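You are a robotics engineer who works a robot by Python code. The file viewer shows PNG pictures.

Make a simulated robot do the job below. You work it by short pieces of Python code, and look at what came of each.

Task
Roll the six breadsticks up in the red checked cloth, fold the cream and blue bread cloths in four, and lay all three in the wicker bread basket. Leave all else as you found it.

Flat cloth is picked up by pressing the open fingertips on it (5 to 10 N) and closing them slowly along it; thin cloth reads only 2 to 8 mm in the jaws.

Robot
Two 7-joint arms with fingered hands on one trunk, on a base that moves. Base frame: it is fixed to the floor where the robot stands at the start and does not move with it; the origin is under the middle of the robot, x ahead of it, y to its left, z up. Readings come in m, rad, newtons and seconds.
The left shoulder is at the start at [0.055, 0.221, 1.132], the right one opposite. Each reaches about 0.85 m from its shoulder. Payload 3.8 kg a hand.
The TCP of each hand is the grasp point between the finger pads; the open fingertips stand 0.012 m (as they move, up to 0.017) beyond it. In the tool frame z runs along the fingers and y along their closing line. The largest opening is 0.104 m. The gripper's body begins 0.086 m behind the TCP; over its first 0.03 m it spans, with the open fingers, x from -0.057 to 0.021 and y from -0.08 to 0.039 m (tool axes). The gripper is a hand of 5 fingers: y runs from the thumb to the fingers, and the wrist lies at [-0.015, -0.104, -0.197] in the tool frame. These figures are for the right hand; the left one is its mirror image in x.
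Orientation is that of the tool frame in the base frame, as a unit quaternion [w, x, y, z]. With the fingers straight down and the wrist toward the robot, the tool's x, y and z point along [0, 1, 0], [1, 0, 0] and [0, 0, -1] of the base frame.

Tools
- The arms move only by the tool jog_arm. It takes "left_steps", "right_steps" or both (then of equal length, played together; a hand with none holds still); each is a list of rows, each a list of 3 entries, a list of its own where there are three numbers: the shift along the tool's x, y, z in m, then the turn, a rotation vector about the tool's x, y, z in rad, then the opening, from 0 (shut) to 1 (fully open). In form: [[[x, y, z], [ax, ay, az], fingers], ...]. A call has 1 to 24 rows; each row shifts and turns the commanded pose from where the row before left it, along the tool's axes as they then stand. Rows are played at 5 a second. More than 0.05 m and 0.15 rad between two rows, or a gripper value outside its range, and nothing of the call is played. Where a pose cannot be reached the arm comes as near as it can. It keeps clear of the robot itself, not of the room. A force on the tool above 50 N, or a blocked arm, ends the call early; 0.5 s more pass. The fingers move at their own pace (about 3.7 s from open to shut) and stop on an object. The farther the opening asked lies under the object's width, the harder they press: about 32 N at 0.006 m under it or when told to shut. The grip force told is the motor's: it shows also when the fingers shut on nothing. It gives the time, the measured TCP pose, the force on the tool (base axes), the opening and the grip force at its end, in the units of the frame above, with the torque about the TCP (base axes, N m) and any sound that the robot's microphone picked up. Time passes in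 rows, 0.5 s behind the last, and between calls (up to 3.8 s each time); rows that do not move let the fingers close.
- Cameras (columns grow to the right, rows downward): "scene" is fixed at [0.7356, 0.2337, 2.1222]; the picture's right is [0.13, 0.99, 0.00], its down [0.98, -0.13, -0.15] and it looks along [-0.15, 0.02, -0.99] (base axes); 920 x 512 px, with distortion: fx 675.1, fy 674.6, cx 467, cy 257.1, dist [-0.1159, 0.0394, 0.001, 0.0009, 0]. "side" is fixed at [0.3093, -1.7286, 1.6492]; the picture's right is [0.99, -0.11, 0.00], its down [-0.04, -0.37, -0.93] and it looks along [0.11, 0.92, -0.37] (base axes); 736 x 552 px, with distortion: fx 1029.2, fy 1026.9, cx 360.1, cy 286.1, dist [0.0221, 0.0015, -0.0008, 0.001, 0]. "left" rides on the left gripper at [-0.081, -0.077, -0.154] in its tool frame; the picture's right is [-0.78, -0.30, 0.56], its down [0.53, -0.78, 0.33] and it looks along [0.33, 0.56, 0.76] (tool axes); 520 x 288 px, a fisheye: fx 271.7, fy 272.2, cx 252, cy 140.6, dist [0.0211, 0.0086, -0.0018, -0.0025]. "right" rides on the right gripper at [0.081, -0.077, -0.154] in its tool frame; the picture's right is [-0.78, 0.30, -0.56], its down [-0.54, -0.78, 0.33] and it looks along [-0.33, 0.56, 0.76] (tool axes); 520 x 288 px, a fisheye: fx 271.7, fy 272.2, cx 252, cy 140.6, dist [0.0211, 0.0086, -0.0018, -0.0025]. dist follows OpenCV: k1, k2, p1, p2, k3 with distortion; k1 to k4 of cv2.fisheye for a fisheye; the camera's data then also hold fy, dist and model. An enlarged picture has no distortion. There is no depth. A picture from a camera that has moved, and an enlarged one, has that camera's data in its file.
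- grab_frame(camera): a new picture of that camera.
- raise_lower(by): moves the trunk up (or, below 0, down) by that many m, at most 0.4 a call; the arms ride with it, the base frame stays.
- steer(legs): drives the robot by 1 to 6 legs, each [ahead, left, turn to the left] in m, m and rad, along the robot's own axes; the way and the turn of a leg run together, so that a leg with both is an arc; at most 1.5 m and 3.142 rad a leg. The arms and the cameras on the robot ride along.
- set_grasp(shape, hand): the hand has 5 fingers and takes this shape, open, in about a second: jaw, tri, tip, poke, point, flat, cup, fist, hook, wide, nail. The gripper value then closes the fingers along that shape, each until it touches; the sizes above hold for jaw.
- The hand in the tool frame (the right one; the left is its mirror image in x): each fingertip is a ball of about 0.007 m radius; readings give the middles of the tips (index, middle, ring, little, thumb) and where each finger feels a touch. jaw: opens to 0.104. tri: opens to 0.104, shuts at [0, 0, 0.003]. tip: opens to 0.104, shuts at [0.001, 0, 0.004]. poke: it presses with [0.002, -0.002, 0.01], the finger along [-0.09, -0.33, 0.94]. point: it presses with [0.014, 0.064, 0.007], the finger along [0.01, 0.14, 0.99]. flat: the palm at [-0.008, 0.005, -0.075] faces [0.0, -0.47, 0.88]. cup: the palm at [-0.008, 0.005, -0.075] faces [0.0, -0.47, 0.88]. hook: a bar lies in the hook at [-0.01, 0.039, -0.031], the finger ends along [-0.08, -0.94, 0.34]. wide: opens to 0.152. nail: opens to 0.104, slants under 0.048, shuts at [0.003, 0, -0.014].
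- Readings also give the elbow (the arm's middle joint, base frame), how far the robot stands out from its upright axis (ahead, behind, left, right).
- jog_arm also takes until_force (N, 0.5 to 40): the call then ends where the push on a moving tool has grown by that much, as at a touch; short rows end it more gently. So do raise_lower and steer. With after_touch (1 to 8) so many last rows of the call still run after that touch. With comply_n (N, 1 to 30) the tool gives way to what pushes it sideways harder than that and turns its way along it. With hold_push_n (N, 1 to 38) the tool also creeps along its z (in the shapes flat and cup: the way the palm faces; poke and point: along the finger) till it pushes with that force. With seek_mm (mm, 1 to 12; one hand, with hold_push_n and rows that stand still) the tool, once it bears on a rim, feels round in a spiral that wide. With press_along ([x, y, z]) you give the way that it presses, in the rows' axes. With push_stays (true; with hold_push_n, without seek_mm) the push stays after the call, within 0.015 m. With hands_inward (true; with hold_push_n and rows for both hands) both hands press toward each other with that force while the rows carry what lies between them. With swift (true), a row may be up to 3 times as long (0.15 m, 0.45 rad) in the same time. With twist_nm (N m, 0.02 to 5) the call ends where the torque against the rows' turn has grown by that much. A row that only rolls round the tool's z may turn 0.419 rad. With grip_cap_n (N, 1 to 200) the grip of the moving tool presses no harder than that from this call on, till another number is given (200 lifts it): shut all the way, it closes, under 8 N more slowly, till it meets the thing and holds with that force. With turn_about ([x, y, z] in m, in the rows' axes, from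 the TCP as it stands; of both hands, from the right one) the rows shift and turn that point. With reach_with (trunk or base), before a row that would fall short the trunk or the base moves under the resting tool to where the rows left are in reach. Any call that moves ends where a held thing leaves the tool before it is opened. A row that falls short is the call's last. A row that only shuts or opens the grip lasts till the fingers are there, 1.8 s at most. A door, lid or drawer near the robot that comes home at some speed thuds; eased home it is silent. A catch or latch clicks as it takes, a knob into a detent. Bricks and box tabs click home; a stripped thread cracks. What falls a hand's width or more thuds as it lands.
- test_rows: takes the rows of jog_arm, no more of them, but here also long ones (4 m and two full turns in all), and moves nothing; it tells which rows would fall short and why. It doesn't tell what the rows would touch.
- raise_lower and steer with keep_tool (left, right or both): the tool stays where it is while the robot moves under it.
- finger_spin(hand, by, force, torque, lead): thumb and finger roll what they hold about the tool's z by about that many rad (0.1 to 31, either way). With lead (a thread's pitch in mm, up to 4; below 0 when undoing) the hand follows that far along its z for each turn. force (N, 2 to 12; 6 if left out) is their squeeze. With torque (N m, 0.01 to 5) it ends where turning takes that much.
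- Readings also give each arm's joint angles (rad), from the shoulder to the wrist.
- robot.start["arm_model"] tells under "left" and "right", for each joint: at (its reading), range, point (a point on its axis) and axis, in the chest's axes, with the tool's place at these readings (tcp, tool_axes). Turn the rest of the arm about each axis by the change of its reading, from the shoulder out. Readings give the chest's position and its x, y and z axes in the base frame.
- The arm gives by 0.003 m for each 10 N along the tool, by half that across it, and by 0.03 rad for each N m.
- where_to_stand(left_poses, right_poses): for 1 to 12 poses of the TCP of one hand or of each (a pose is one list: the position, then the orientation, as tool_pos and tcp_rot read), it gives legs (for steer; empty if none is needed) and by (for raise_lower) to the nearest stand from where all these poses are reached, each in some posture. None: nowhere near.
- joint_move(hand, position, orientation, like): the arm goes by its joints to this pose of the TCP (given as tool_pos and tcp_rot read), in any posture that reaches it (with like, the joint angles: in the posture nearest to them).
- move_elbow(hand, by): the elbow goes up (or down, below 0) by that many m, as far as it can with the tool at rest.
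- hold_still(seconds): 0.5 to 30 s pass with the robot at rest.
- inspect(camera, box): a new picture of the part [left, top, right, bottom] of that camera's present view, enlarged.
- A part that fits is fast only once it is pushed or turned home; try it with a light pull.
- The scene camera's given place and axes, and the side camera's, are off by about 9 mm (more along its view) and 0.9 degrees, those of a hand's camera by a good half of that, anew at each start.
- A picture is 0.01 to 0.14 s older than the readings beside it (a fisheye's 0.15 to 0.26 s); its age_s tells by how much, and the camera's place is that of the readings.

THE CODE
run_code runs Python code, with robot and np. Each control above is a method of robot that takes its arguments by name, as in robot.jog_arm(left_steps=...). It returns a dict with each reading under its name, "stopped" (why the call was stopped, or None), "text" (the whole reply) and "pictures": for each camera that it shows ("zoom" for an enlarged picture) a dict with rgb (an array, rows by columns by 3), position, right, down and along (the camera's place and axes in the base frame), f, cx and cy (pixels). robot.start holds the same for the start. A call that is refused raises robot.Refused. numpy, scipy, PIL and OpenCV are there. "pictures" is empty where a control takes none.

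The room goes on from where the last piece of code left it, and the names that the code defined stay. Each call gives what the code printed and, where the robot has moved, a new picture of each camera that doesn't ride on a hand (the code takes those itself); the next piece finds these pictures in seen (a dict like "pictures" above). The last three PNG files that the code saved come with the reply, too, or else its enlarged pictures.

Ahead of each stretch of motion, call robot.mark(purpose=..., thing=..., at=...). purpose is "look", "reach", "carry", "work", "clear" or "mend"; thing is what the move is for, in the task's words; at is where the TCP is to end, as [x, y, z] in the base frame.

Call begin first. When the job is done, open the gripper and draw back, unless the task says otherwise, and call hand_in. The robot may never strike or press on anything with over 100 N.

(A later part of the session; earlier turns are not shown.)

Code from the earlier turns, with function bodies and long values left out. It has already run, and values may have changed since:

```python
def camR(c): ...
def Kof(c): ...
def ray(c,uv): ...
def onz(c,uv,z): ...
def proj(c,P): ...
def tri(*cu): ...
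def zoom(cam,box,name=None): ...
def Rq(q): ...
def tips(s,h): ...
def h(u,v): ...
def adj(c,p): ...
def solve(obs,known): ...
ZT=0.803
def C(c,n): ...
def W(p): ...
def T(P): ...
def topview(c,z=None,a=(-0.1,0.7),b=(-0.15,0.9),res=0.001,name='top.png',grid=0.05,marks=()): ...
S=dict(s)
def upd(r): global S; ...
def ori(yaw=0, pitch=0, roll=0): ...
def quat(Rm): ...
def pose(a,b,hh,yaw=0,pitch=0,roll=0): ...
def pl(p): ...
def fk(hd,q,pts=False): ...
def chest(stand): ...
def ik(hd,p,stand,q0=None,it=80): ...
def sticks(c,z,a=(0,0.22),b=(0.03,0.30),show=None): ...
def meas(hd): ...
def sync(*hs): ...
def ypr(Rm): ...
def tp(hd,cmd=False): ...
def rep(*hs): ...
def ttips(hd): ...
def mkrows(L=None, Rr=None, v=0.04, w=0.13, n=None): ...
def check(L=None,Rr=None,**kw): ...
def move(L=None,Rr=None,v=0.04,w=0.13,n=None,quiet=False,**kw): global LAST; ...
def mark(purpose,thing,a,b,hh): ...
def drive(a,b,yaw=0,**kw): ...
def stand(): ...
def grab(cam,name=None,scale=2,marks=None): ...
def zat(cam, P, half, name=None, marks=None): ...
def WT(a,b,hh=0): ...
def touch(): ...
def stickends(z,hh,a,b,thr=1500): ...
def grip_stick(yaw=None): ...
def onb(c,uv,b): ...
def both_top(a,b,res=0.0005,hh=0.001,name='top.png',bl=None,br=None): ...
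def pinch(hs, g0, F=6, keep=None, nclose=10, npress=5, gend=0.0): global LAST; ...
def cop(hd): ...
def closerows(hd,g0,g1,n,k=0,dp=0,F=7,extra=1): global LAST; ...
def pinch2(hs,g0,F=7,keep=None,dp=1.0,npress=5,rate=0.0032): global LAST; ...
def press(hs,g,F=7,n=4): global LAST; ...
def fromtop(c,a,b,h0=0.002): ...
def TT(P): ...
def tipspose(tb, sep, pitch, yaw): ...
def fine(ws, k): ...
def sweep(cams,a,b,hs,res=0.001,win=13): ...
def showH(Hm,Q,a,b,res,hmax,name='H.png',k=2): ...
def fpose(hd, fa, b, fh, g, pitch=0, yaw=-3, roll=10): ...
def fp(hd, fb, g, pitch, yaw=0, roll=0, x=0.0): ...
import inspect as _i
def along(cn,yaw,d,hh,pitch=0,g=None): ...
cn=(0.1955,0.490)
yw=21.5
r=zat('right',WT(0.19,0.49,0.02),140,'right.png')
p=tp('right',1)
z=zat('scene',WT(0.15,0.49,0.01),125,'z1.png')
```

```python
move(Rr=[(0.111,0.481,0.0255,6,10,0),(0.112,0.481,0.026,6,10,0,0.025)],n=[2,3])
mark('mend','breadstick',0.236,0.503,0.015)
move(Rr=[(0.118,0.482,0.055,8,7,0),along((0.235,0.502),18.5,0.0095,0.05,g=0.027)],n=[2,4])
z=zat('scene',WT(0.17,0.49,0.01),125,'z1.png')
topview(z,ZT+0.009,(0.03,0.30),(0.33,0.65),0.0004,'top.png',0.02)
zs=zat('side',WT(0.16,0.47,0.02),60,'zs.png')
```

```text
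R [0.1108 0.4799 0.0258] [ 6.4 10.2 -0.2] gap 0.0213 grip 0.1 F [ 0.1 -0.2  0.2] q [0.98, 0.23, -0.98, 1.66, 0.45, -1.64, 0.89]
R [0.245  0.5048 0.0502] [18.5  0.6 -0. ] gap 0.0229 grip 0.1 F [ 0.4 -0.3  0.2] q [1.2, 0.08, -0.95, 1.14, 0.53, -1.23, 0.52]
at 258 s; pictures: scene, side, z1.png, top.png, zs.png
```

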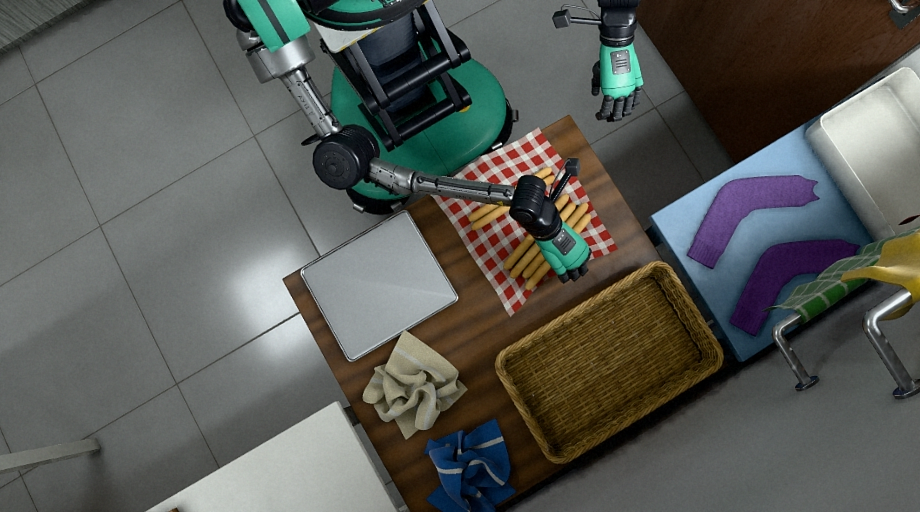

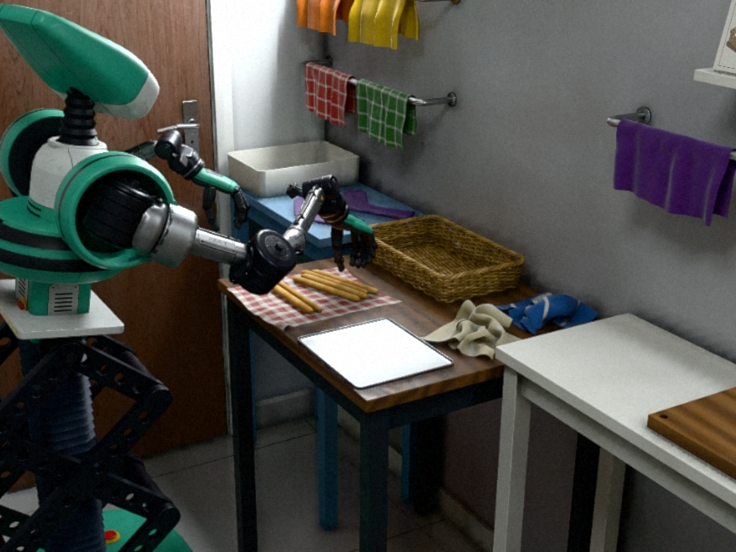

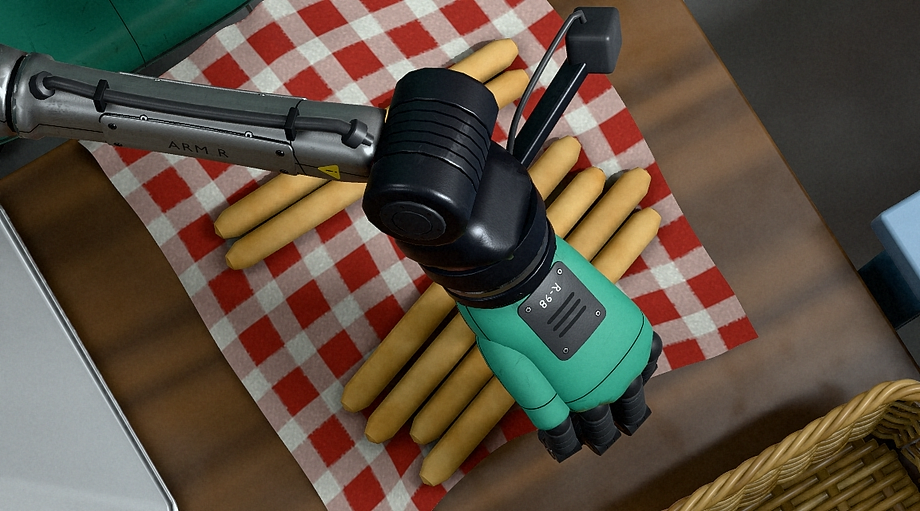

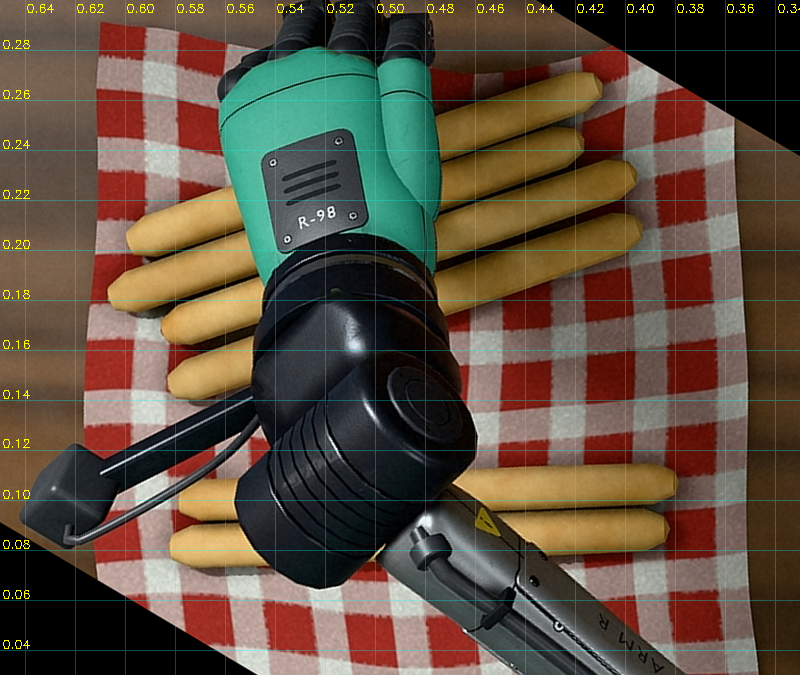

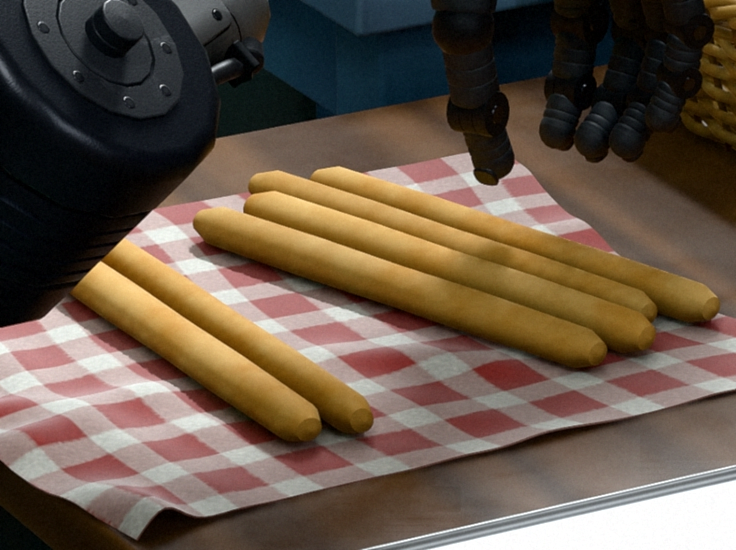

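```python
def rake(cn,yw,sp=0.0187):
    d0=0.0207-sp/2
    move(Rr=[along(cn,yw,d0,0.036,g=0.029),along(cn,yw,d0,0.0245),along(cn,yw,d0+0.008,0.022),along(cn,yw,d0+0.015,0.020),along(cn,yw,d0+0.011,0.0155)],n=[1,2,1,1,2]);touch()
cn=(0.235,0.5045);yw=18
rake(cn,yw)
r=zat('right',WT(0.25,0.505,0.01),120,'right.png')
z=zat('scene',WT(0.22,0.49,0.01),110,'z1.png')
```

```text
R [0.2572 0.5113 0.015 ] [18.4  0.2 -0.1] gap 0.0289 grip 0.1 F [ 0.1 -0.2 -0.1] q [1.19, 0.02, -0.97, 1.0, 0.51, -1.12, 0.5]
[]
at 260 s; pictures: scene, side, right.png, z1.png
```

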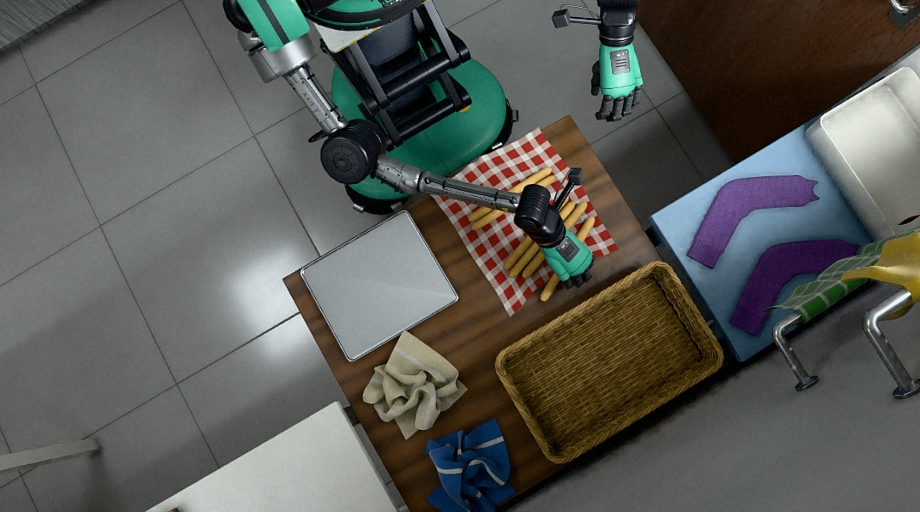

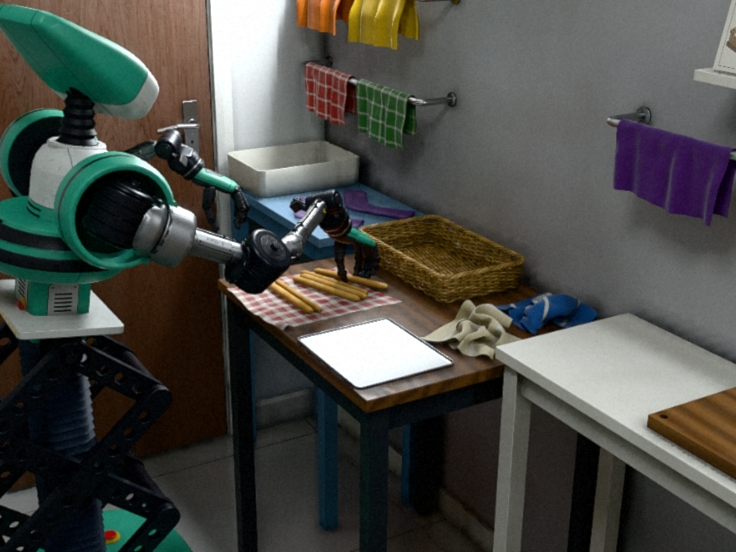

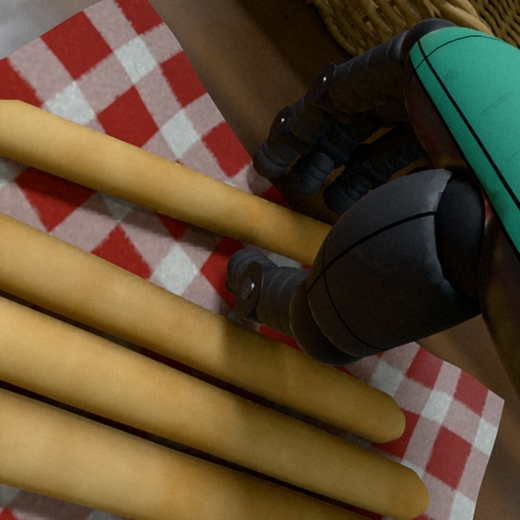

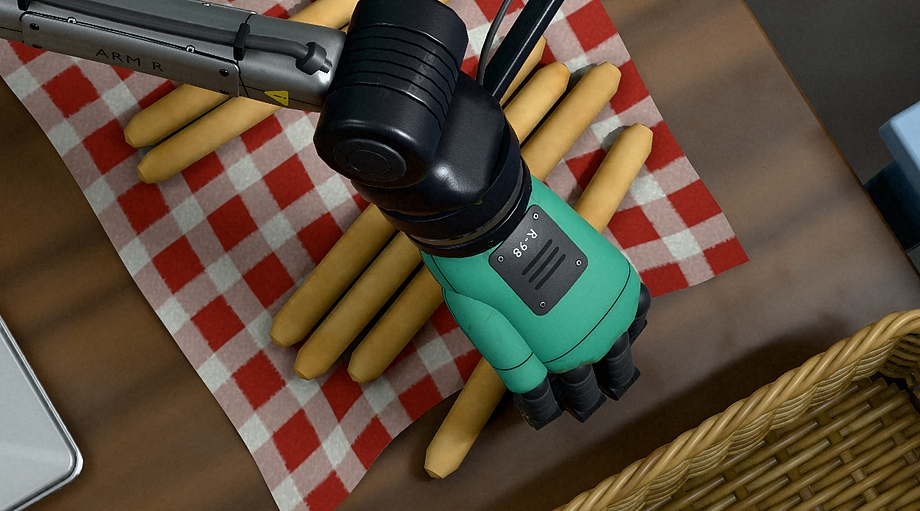

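```python
if grip_stick():
    mark('mend','breadstick',0.127,0.482,0.026)
    move(Rr=[(0.25,0.509,0.058,17,0,0),(0.145,0.485,0.058,9,6,0),(0.127,0.481,0.04,7.5,10,0)],n=[2,3,2])
def look(a0=0.03,a1=0.30,hh=0.02):
    global z
    z=zat('scene',WT(0.16,0.49,0.01),125)
    topview(z,ZT+hh,(a0,a1),(0.33,0.65),0.0004,'top.png',0.02)
    zat('side',WT(0.13,0.47,0.02),60,'zs.png')
look(hh=0.037)
```

```text
R [0.257  0.5115 0.0156] [18.5  0.2 -0.1] gap 0.0078 grip 5.7 F [ 0.6 -0.4  1. ] q [1.19, 0.02, -0.97, 1.0, 0.51, -1.12, 0.5]
['right_touch: [[0.006, 0.0062, 0.0052], [-0.0114, 0.006, 0.0032], [-0.0266, 0.0059, 0.0028], -, [0.0001, -0.013, 0.0036]]']
at 261 s; pictures: scene, side, top.png, zs.png
```

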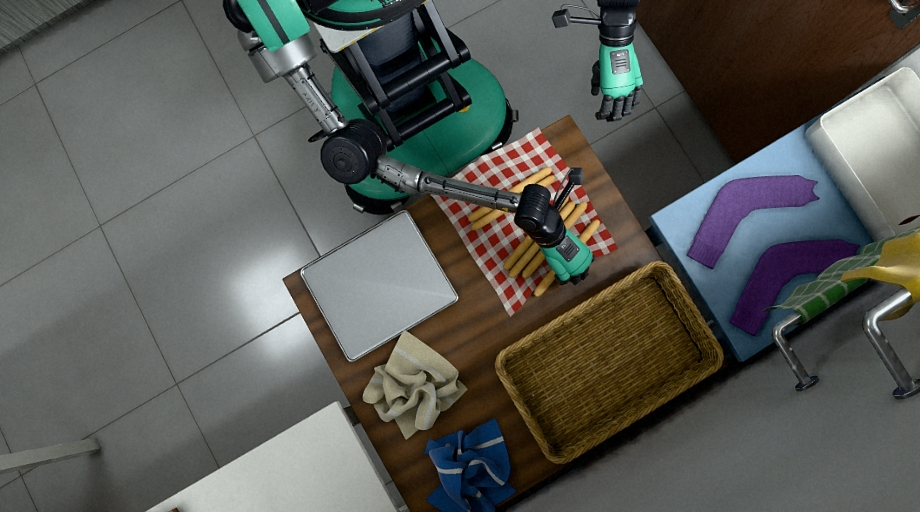

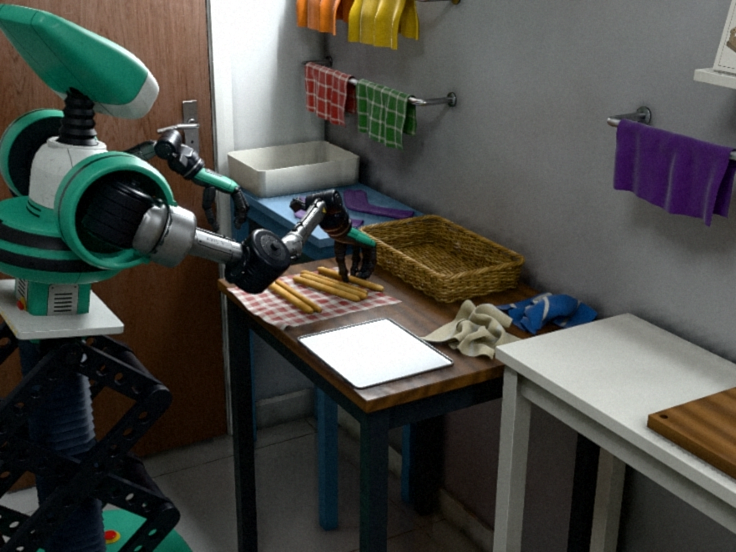

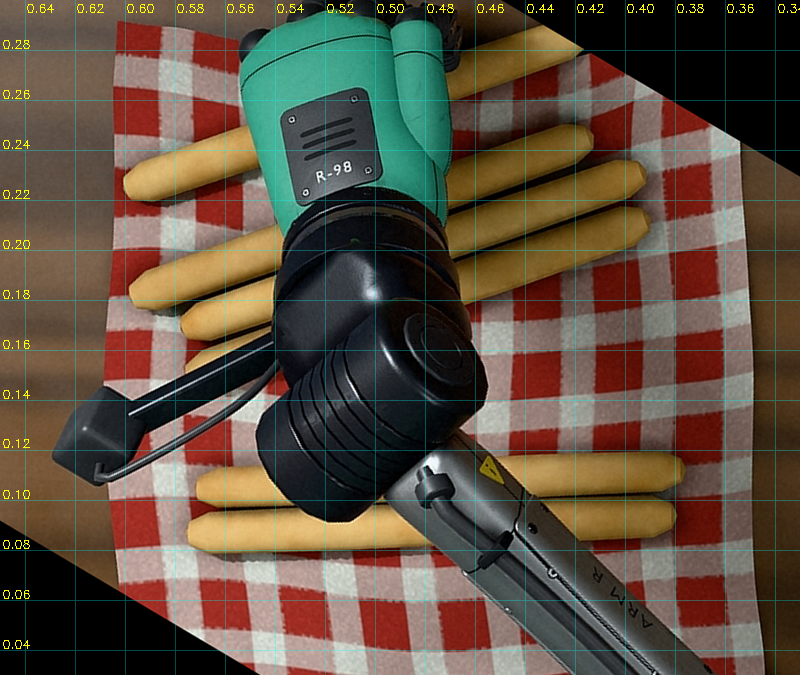

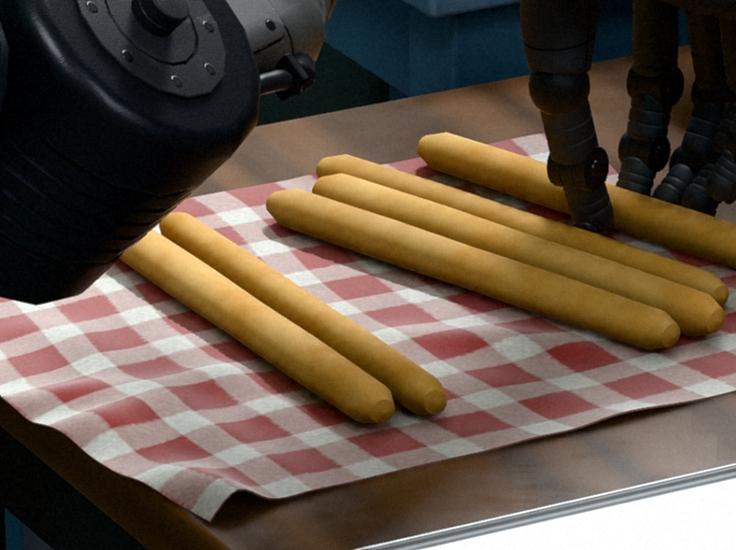

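```python
mark('mend','breadstick',0.127,0.482,0.026)
move(Rr=[(0.25,0.509,0.058,16,0,0),(0.145,0.485,0.058,4,6,0),(0.128,0.481,0.04,2,10,0)],n=[2,3,2])
look(hh=0.009)
```

```text
R [0.1267 0.4803 0.0399] [ 2.1 10.2 -0.1] gap 0.0075 grip 6.4 F [ 0.   0.  -0.1] q [1.02, 0.19, -0.96, 1.61, 0.44, -1.67, 0.93]
at 263 s; pictures: scene, side, top.png, zs.png
```

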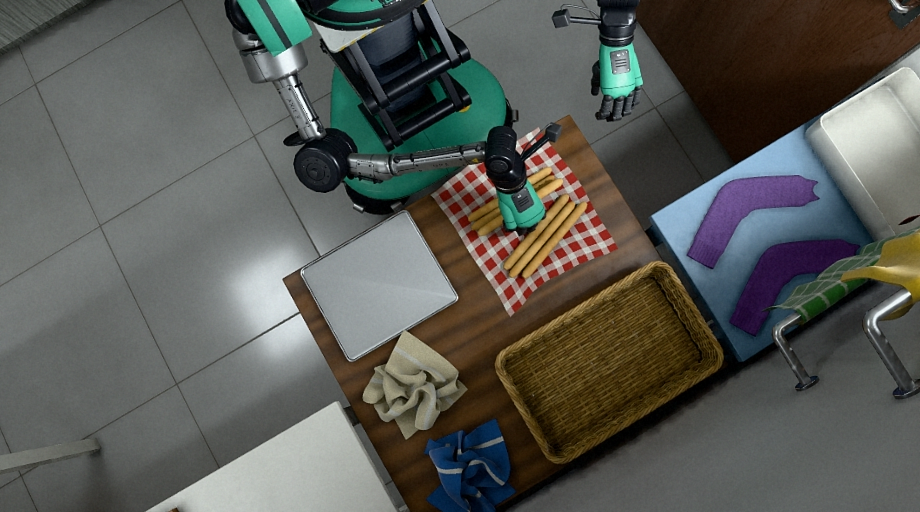

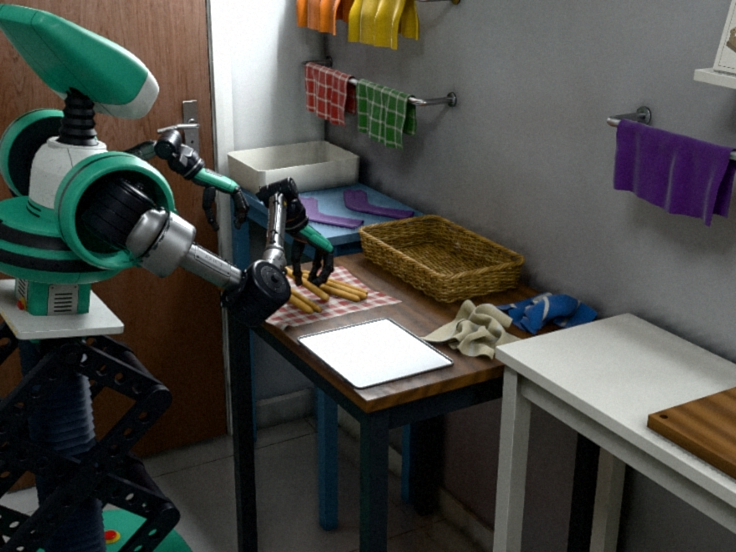

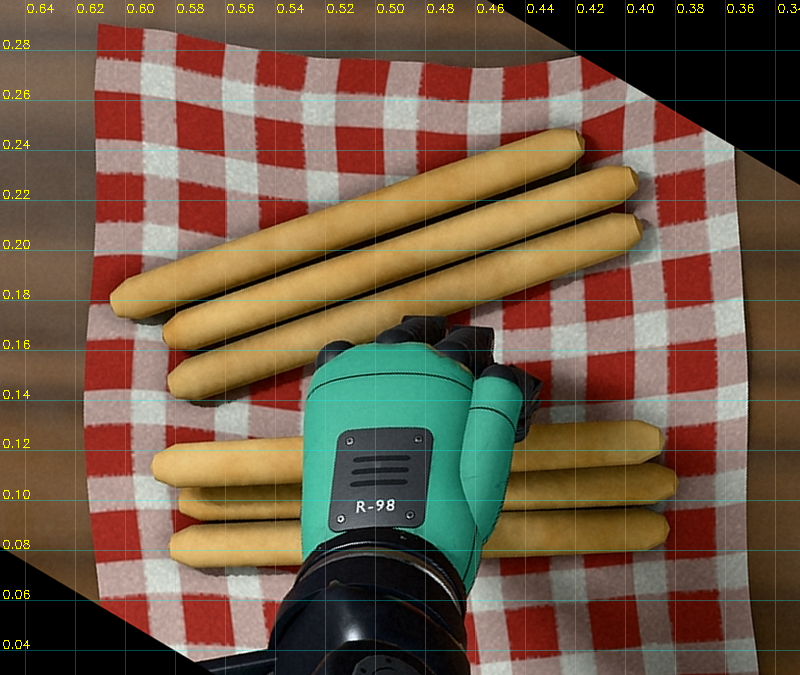

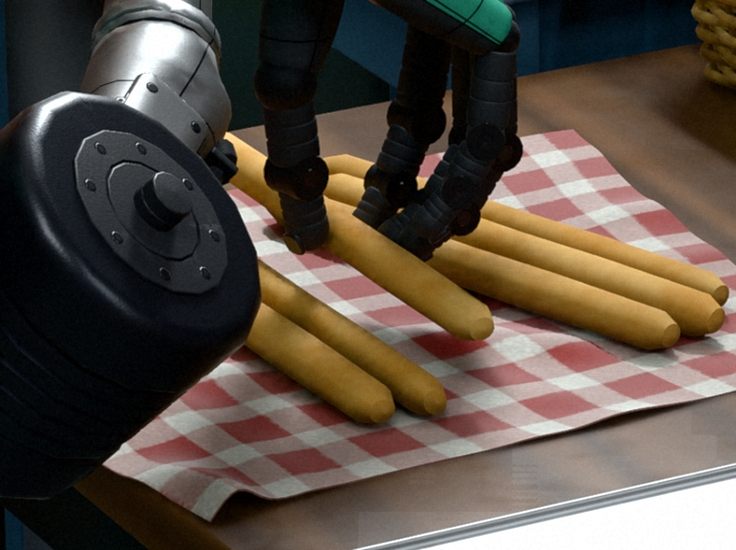

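```python
move(Rr=[(0.1275,0.481,0.0255,1,10,0),(0.1285,0.481,0.026,1,10,0,0.025)],n=[2,3])
cn=(0.212,0.5115);yw=18
mark('mend','breadstick',0.232,0.518,0.015)
move(Rr=[(0.134,0.483,0.055,4,7,0),along(cn,yw,0.0115,0.048,g=0.029)],n=[2,3],quiet=True)
rake(cn,yw,0.0185)
look(hh=0.009)
r=zat('right',WT(0.23,0.51,0.01),120,'right.png')
```

```text
R [0.1268 0.4803 0.026 ] [ 1.5 10.2 -0.1] gap 0.025 grip 0.0 F [ 0.1 -0.1  0. ] q [1.0, 0.19, -0.97, 1.59, 0.42, -1.65, 0.94]
R [0.2344 0.5181 0.0148] [18.4  0.1 -0. ] gap 0.0283 grip 0.0 F [ 0.3 -0.3  0. ] q [1.14, 0.06, -0.98, 1.13, 0.47, -1.17, 0.56]
[]
at 268 s; pictures: scene, side, top.png, zs.png, right.png
```

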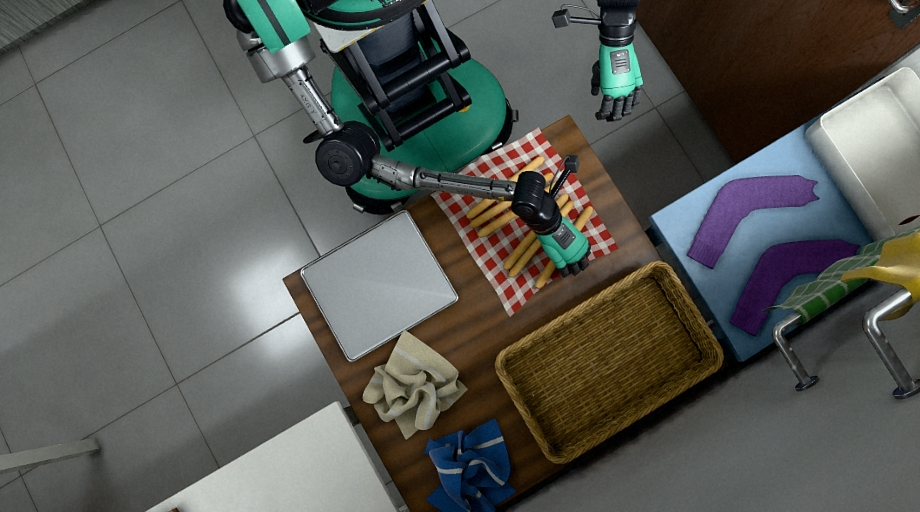

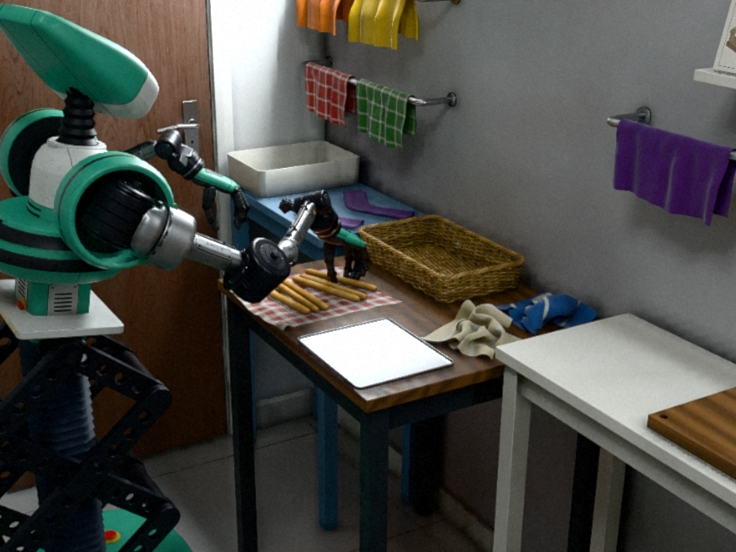

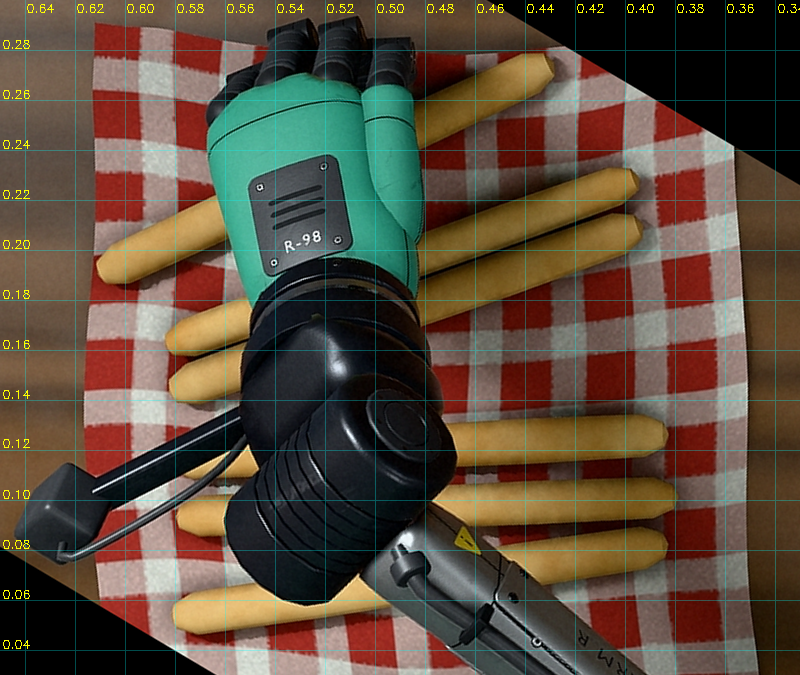

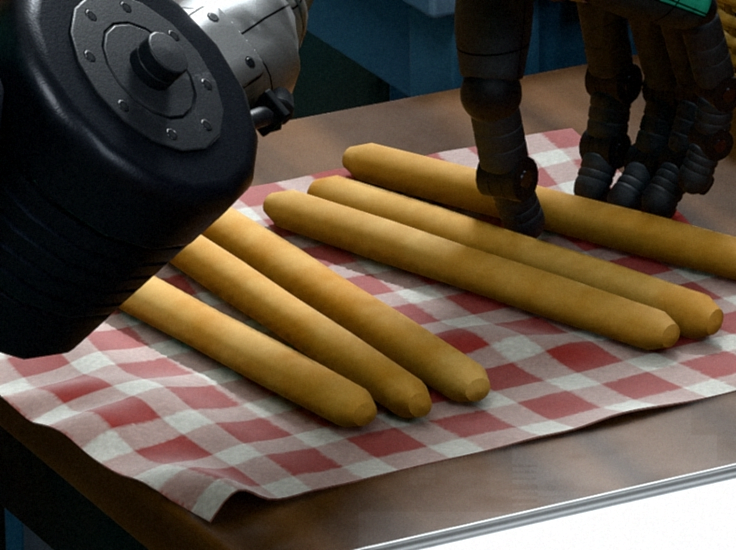

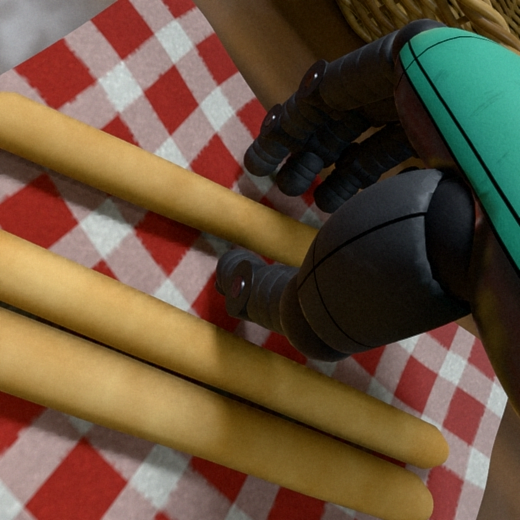

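```python
mark('mend','breadsticks',0.11,0.488,0.0165)
p=tp('right',1)
move(Rr=[(p[0]-0.002,p[1],0.05,18,1,0,0.032),fp('right',(0.19,0.498,0.045),0.088,7,18),fp('right',(0.1863,0.4966,0.034),0.104,8,18),fp('right',(0.1863,0.4966,0.023),0.104,8,18)],n=[2,10,3,2]);touch()
print(ttips('right'))
r=zat('right',WT(0.16,0.49,0.01),130,'right.png')
zs=zat('side',WT(0.13,0.47,0.02),60,'zs.png')
```

```text
R [0.1303 0.4785 0.0353] [18.4  8.2  0.1] gap 0.0972 grip 0.1 F [-0.  -0.1  0.6] q [1.02, 0.27, -0.96, 1.64, 0.55, -1.52, 0.67]
['right_touch: [-, [-0.0083, 0.063, 0.0103], -, -, -]']
[[0.1835 0.5025 0.024 ]
 [0.1886 0.4866 0.0224]
 [0.1938 0.4709 0.0261]
 [0.2003 0.4564 0.0458]
 [0.0739 0.46   0.0431]]
at 272 s; pictures: scene, side, right.png, zs.png
```

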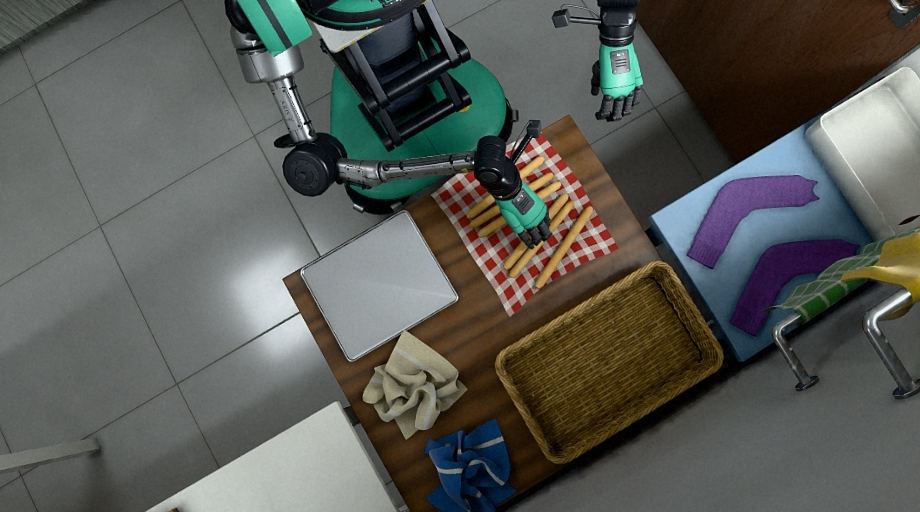

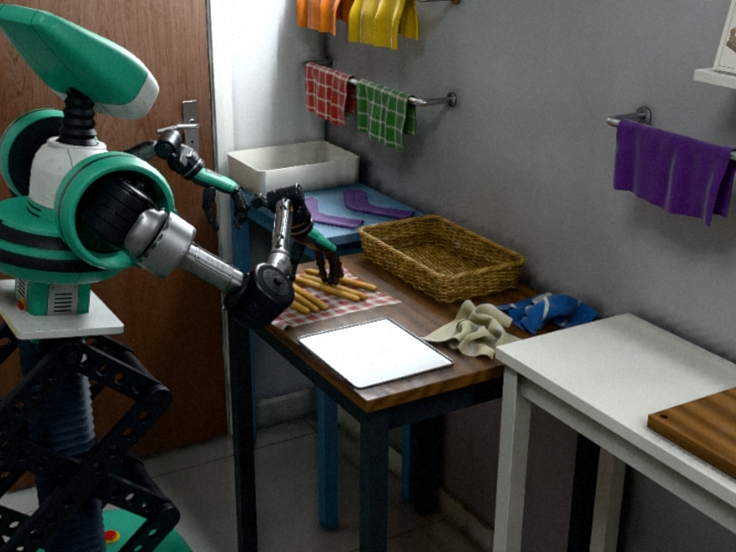

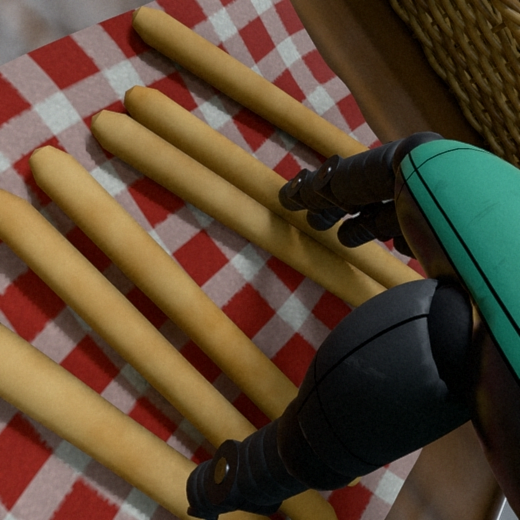

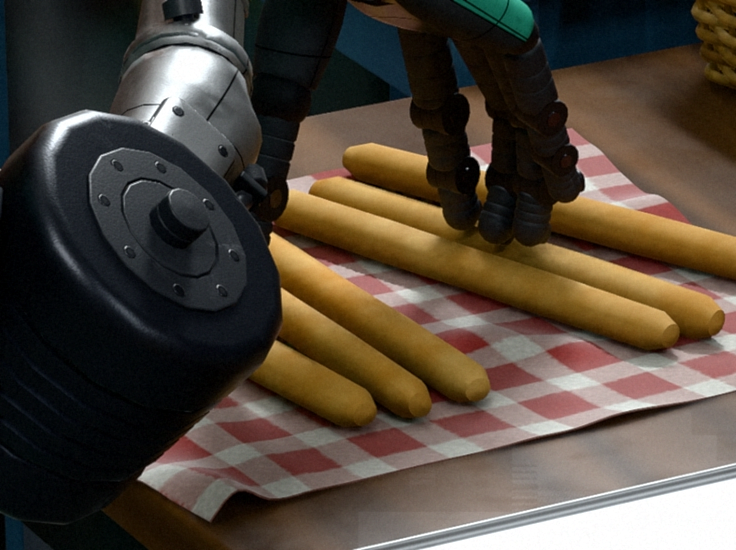

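```python
move(Rr=[fp('right',(0.181,0.495,0.0218),0.104,8,17),fp('right',(0.173,0.493,0.0185),0.104,7,14),fp('right',(0.166,0.491,0.015),0.104,4,9),fp('right',(0.163,0.49,0.013),0.104,0,5),fp('right',(0.155,0.489,0.013),0.073,0,-2)],n=[2,2,2,2,8],grip_cap_n=2);touch()
look(hh=0.009)
r=zat('right',WT(0.12,0.49,0.01),130,'right.png')
```

```text
R [0.1098 0.4898 0.0174] [-1.5  0.2 -0.1] gap 0.0744 grip 0.2 F [-0.  -0.1  0. ] q [0.92, 0.23, -1.06, 1.74, 0.21, -1.62, 1.09]
[]
at 278 s; pictures: scene, side, top.png, zs.png, right.png
```

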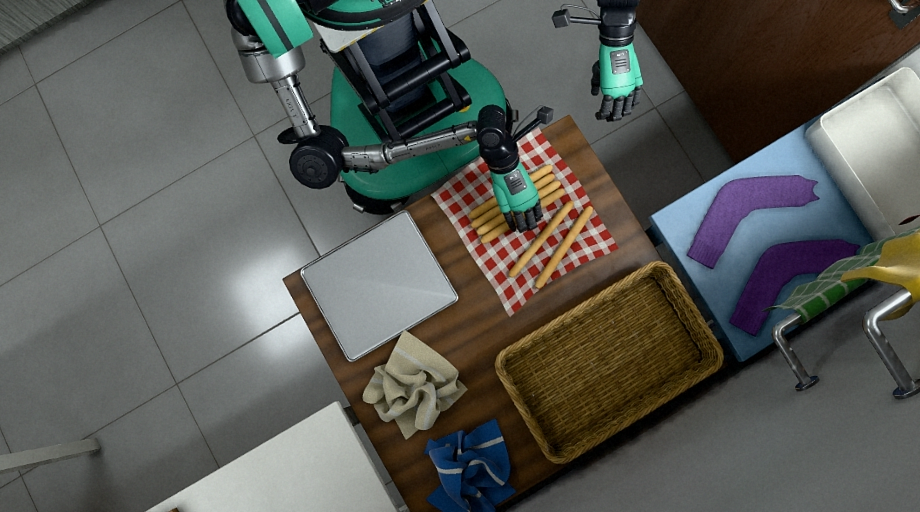

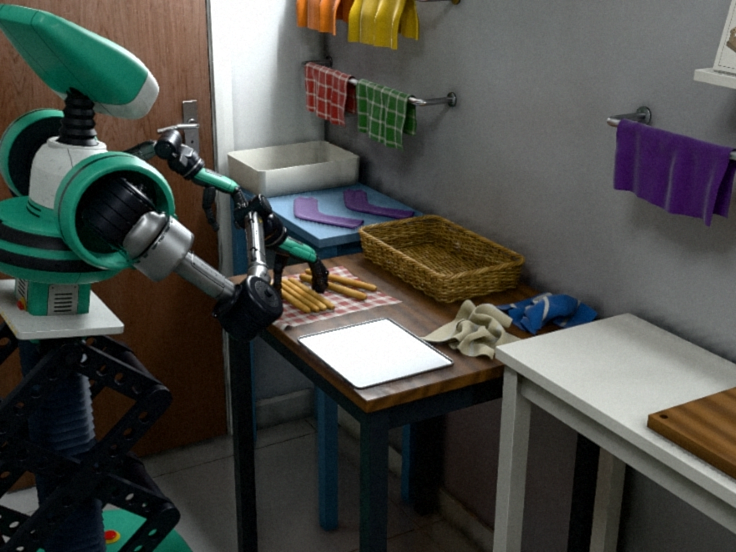

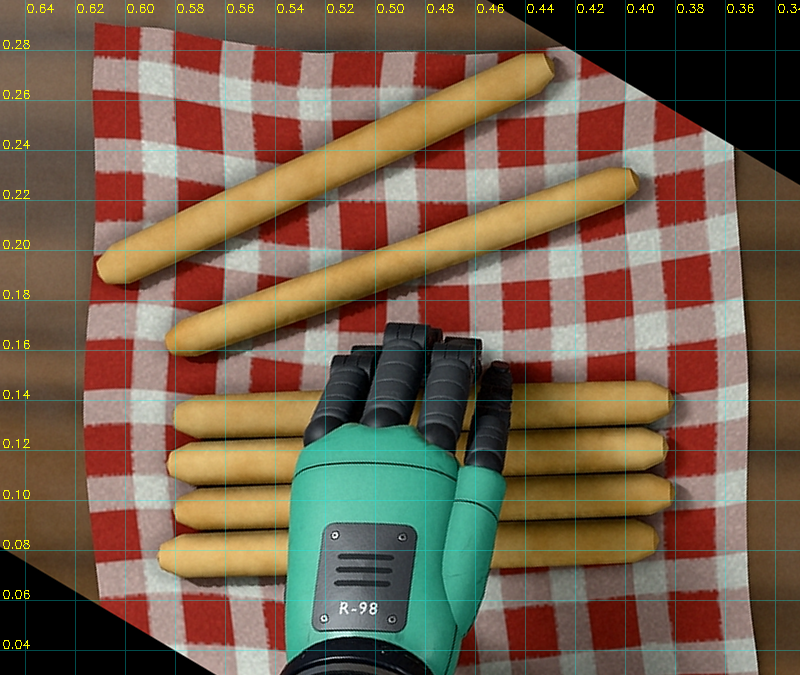

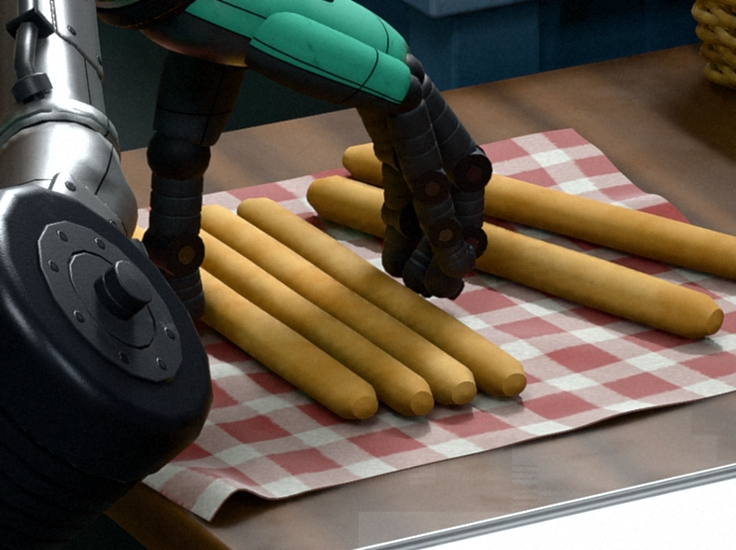

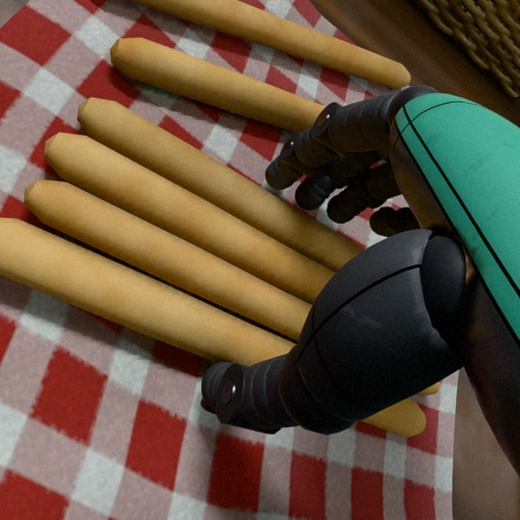

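```python
p=tp('right',1)
cn=(0.2333,0.520);yw=24
mark('mend','breadstick',*cn,0.0155)
move(Rr=[(p[0],p[1],0.022,-2,0,0,0.079),(p[0],p[1],0.05,0,0,0,0.074),along(cn,yw,0,0.045,g=0.034),along(cn,yw,0,0.0155,g=0.028)],n=[1,2,7,3],grip_cap_n=6);touch()
grip_stick()
mark('mend','breadstick',0.092,0.483,0.031)
move(Rr=[(0.228,0.518,0.06,22,0,0),(0.11,0.487,0.06,6,0,0),(0.093,0.483,0.042,4,0,0)],n=[2,4,2])
look(hh=0.037)
```

```text
R [0.2345 0.5199 0.0153] [24.4  0.4 -0. ] gap 0.0291 grip 0.0 F [ 0.4 -0.2  0.2] q [1.15, 0.06, -0.98, 1.12, 0.55, -1.14, 0.43]
[]
R [0.2344 0.52   0.0154] [24.4  0.4 -0. ] gap 0.0151 grip 5.6 F [0.2 0.1 0.1] q [1.15, 0.07, -0.98, 1.12, 0.55, -1.14, 0.44]
['right_touch: [[0.0071, 0.0092, 0.0039], [-0.0108, 0.0084, 0.0046], [-0.0268, 0.0076, 0.0031], -, [0.0013, -0.0093, 0.0034]]']
R [0.0921 0.4818 0.0424] [ 4.2 -0.1  0.1] gap 0.0138 grip 5.7 F [ 0.3 -0.3  0.1] q [0.94, 0.3, -1.04, 1.87, 0.28, -1.65, 1.03]
at 285 s; pictures: scene, side, top.png, zs.png
```

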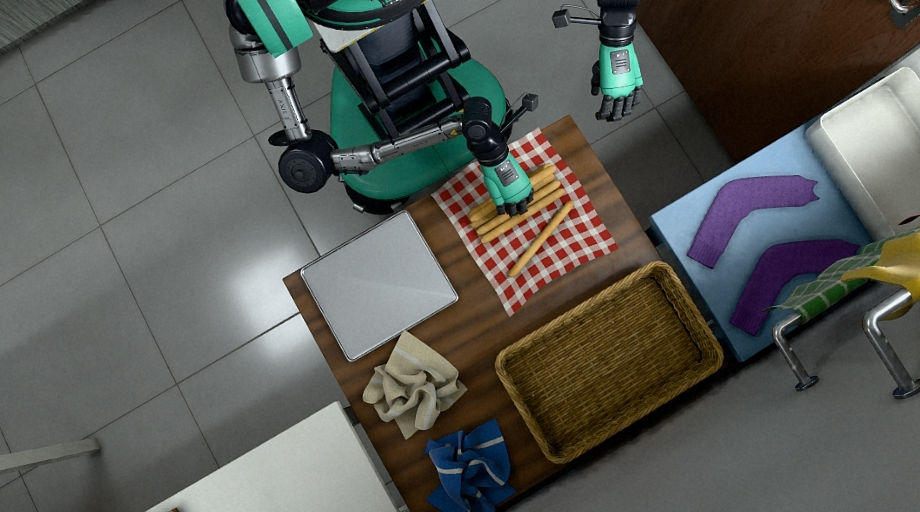

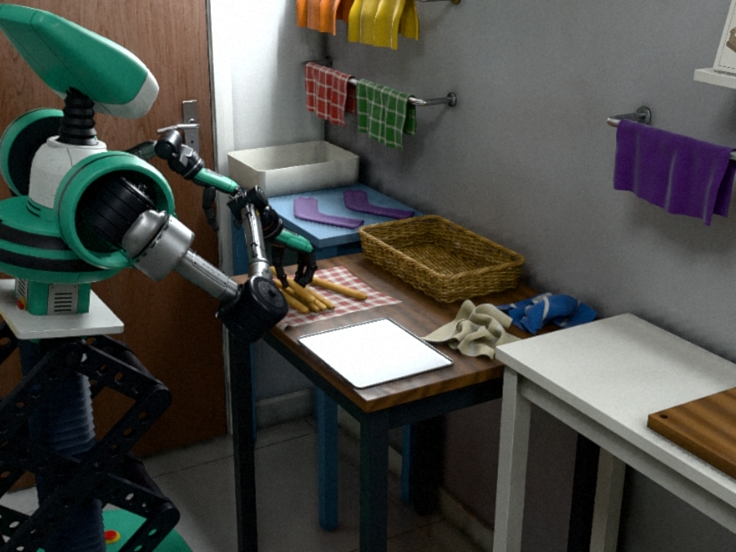

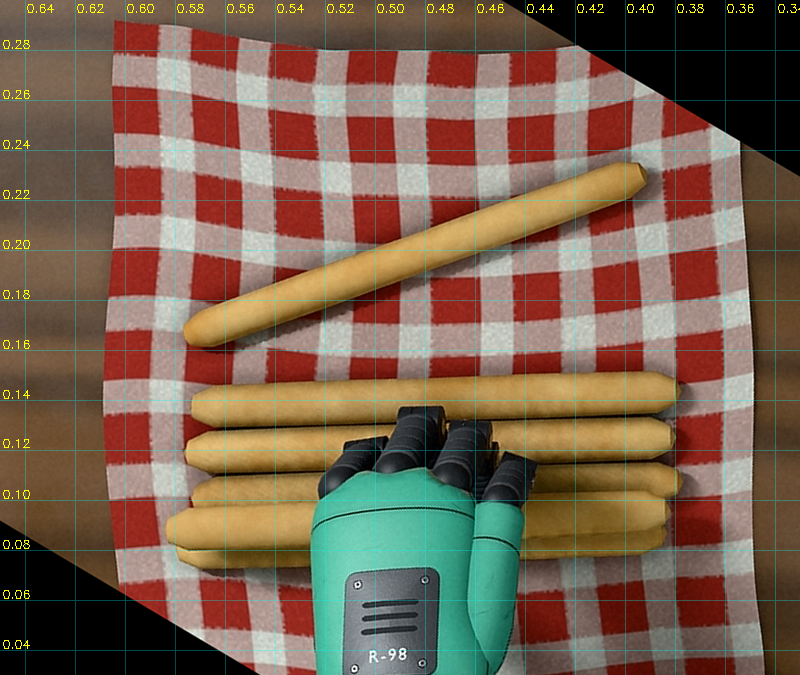

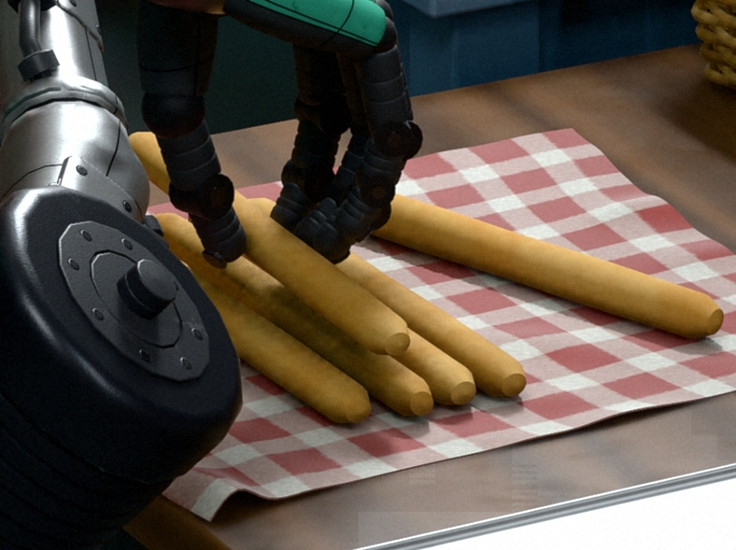

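```python
move(Rr=[(0.0903,0.482,0.0295,4,0,0),(0.0903,0.482,0.0295,4,0,0,0.026)],n=[3,3]);touch()
cn=(0.1955,0.4895);yw=19.5
mark('mend','breadstick',*cn,0.0155)
move(Rr=[(0.092,0.482,0.06,5,0,0),along(cn,yw,0,0.058,g=0.029),along(cn,yw,0.001,0.0155)],n=[2,3,3]);touch()
look(hh=0.009)
```

```text
R [0.0895 0.481  0.0299] [ 4.2 -0.1 -0.1] gap 0.0237 grip 0.1 F [-0.2 -0.1  0. ] q [0.91, 0.31, -1.05, 1.87, 0.26, -1.62, 1.04]
[]
R [0.1977 0.4889 0.0157] [19.6  0.2 -0.1] gap 0.0304 grip 0.0 F [ 0.4 -0.2  0.1] q [1.06, 0.22, -0.99, 1.41, 0.49, -1.25, 0.6]
[]
at 289 s; pictures: scene, side, top.png, zs.png
```

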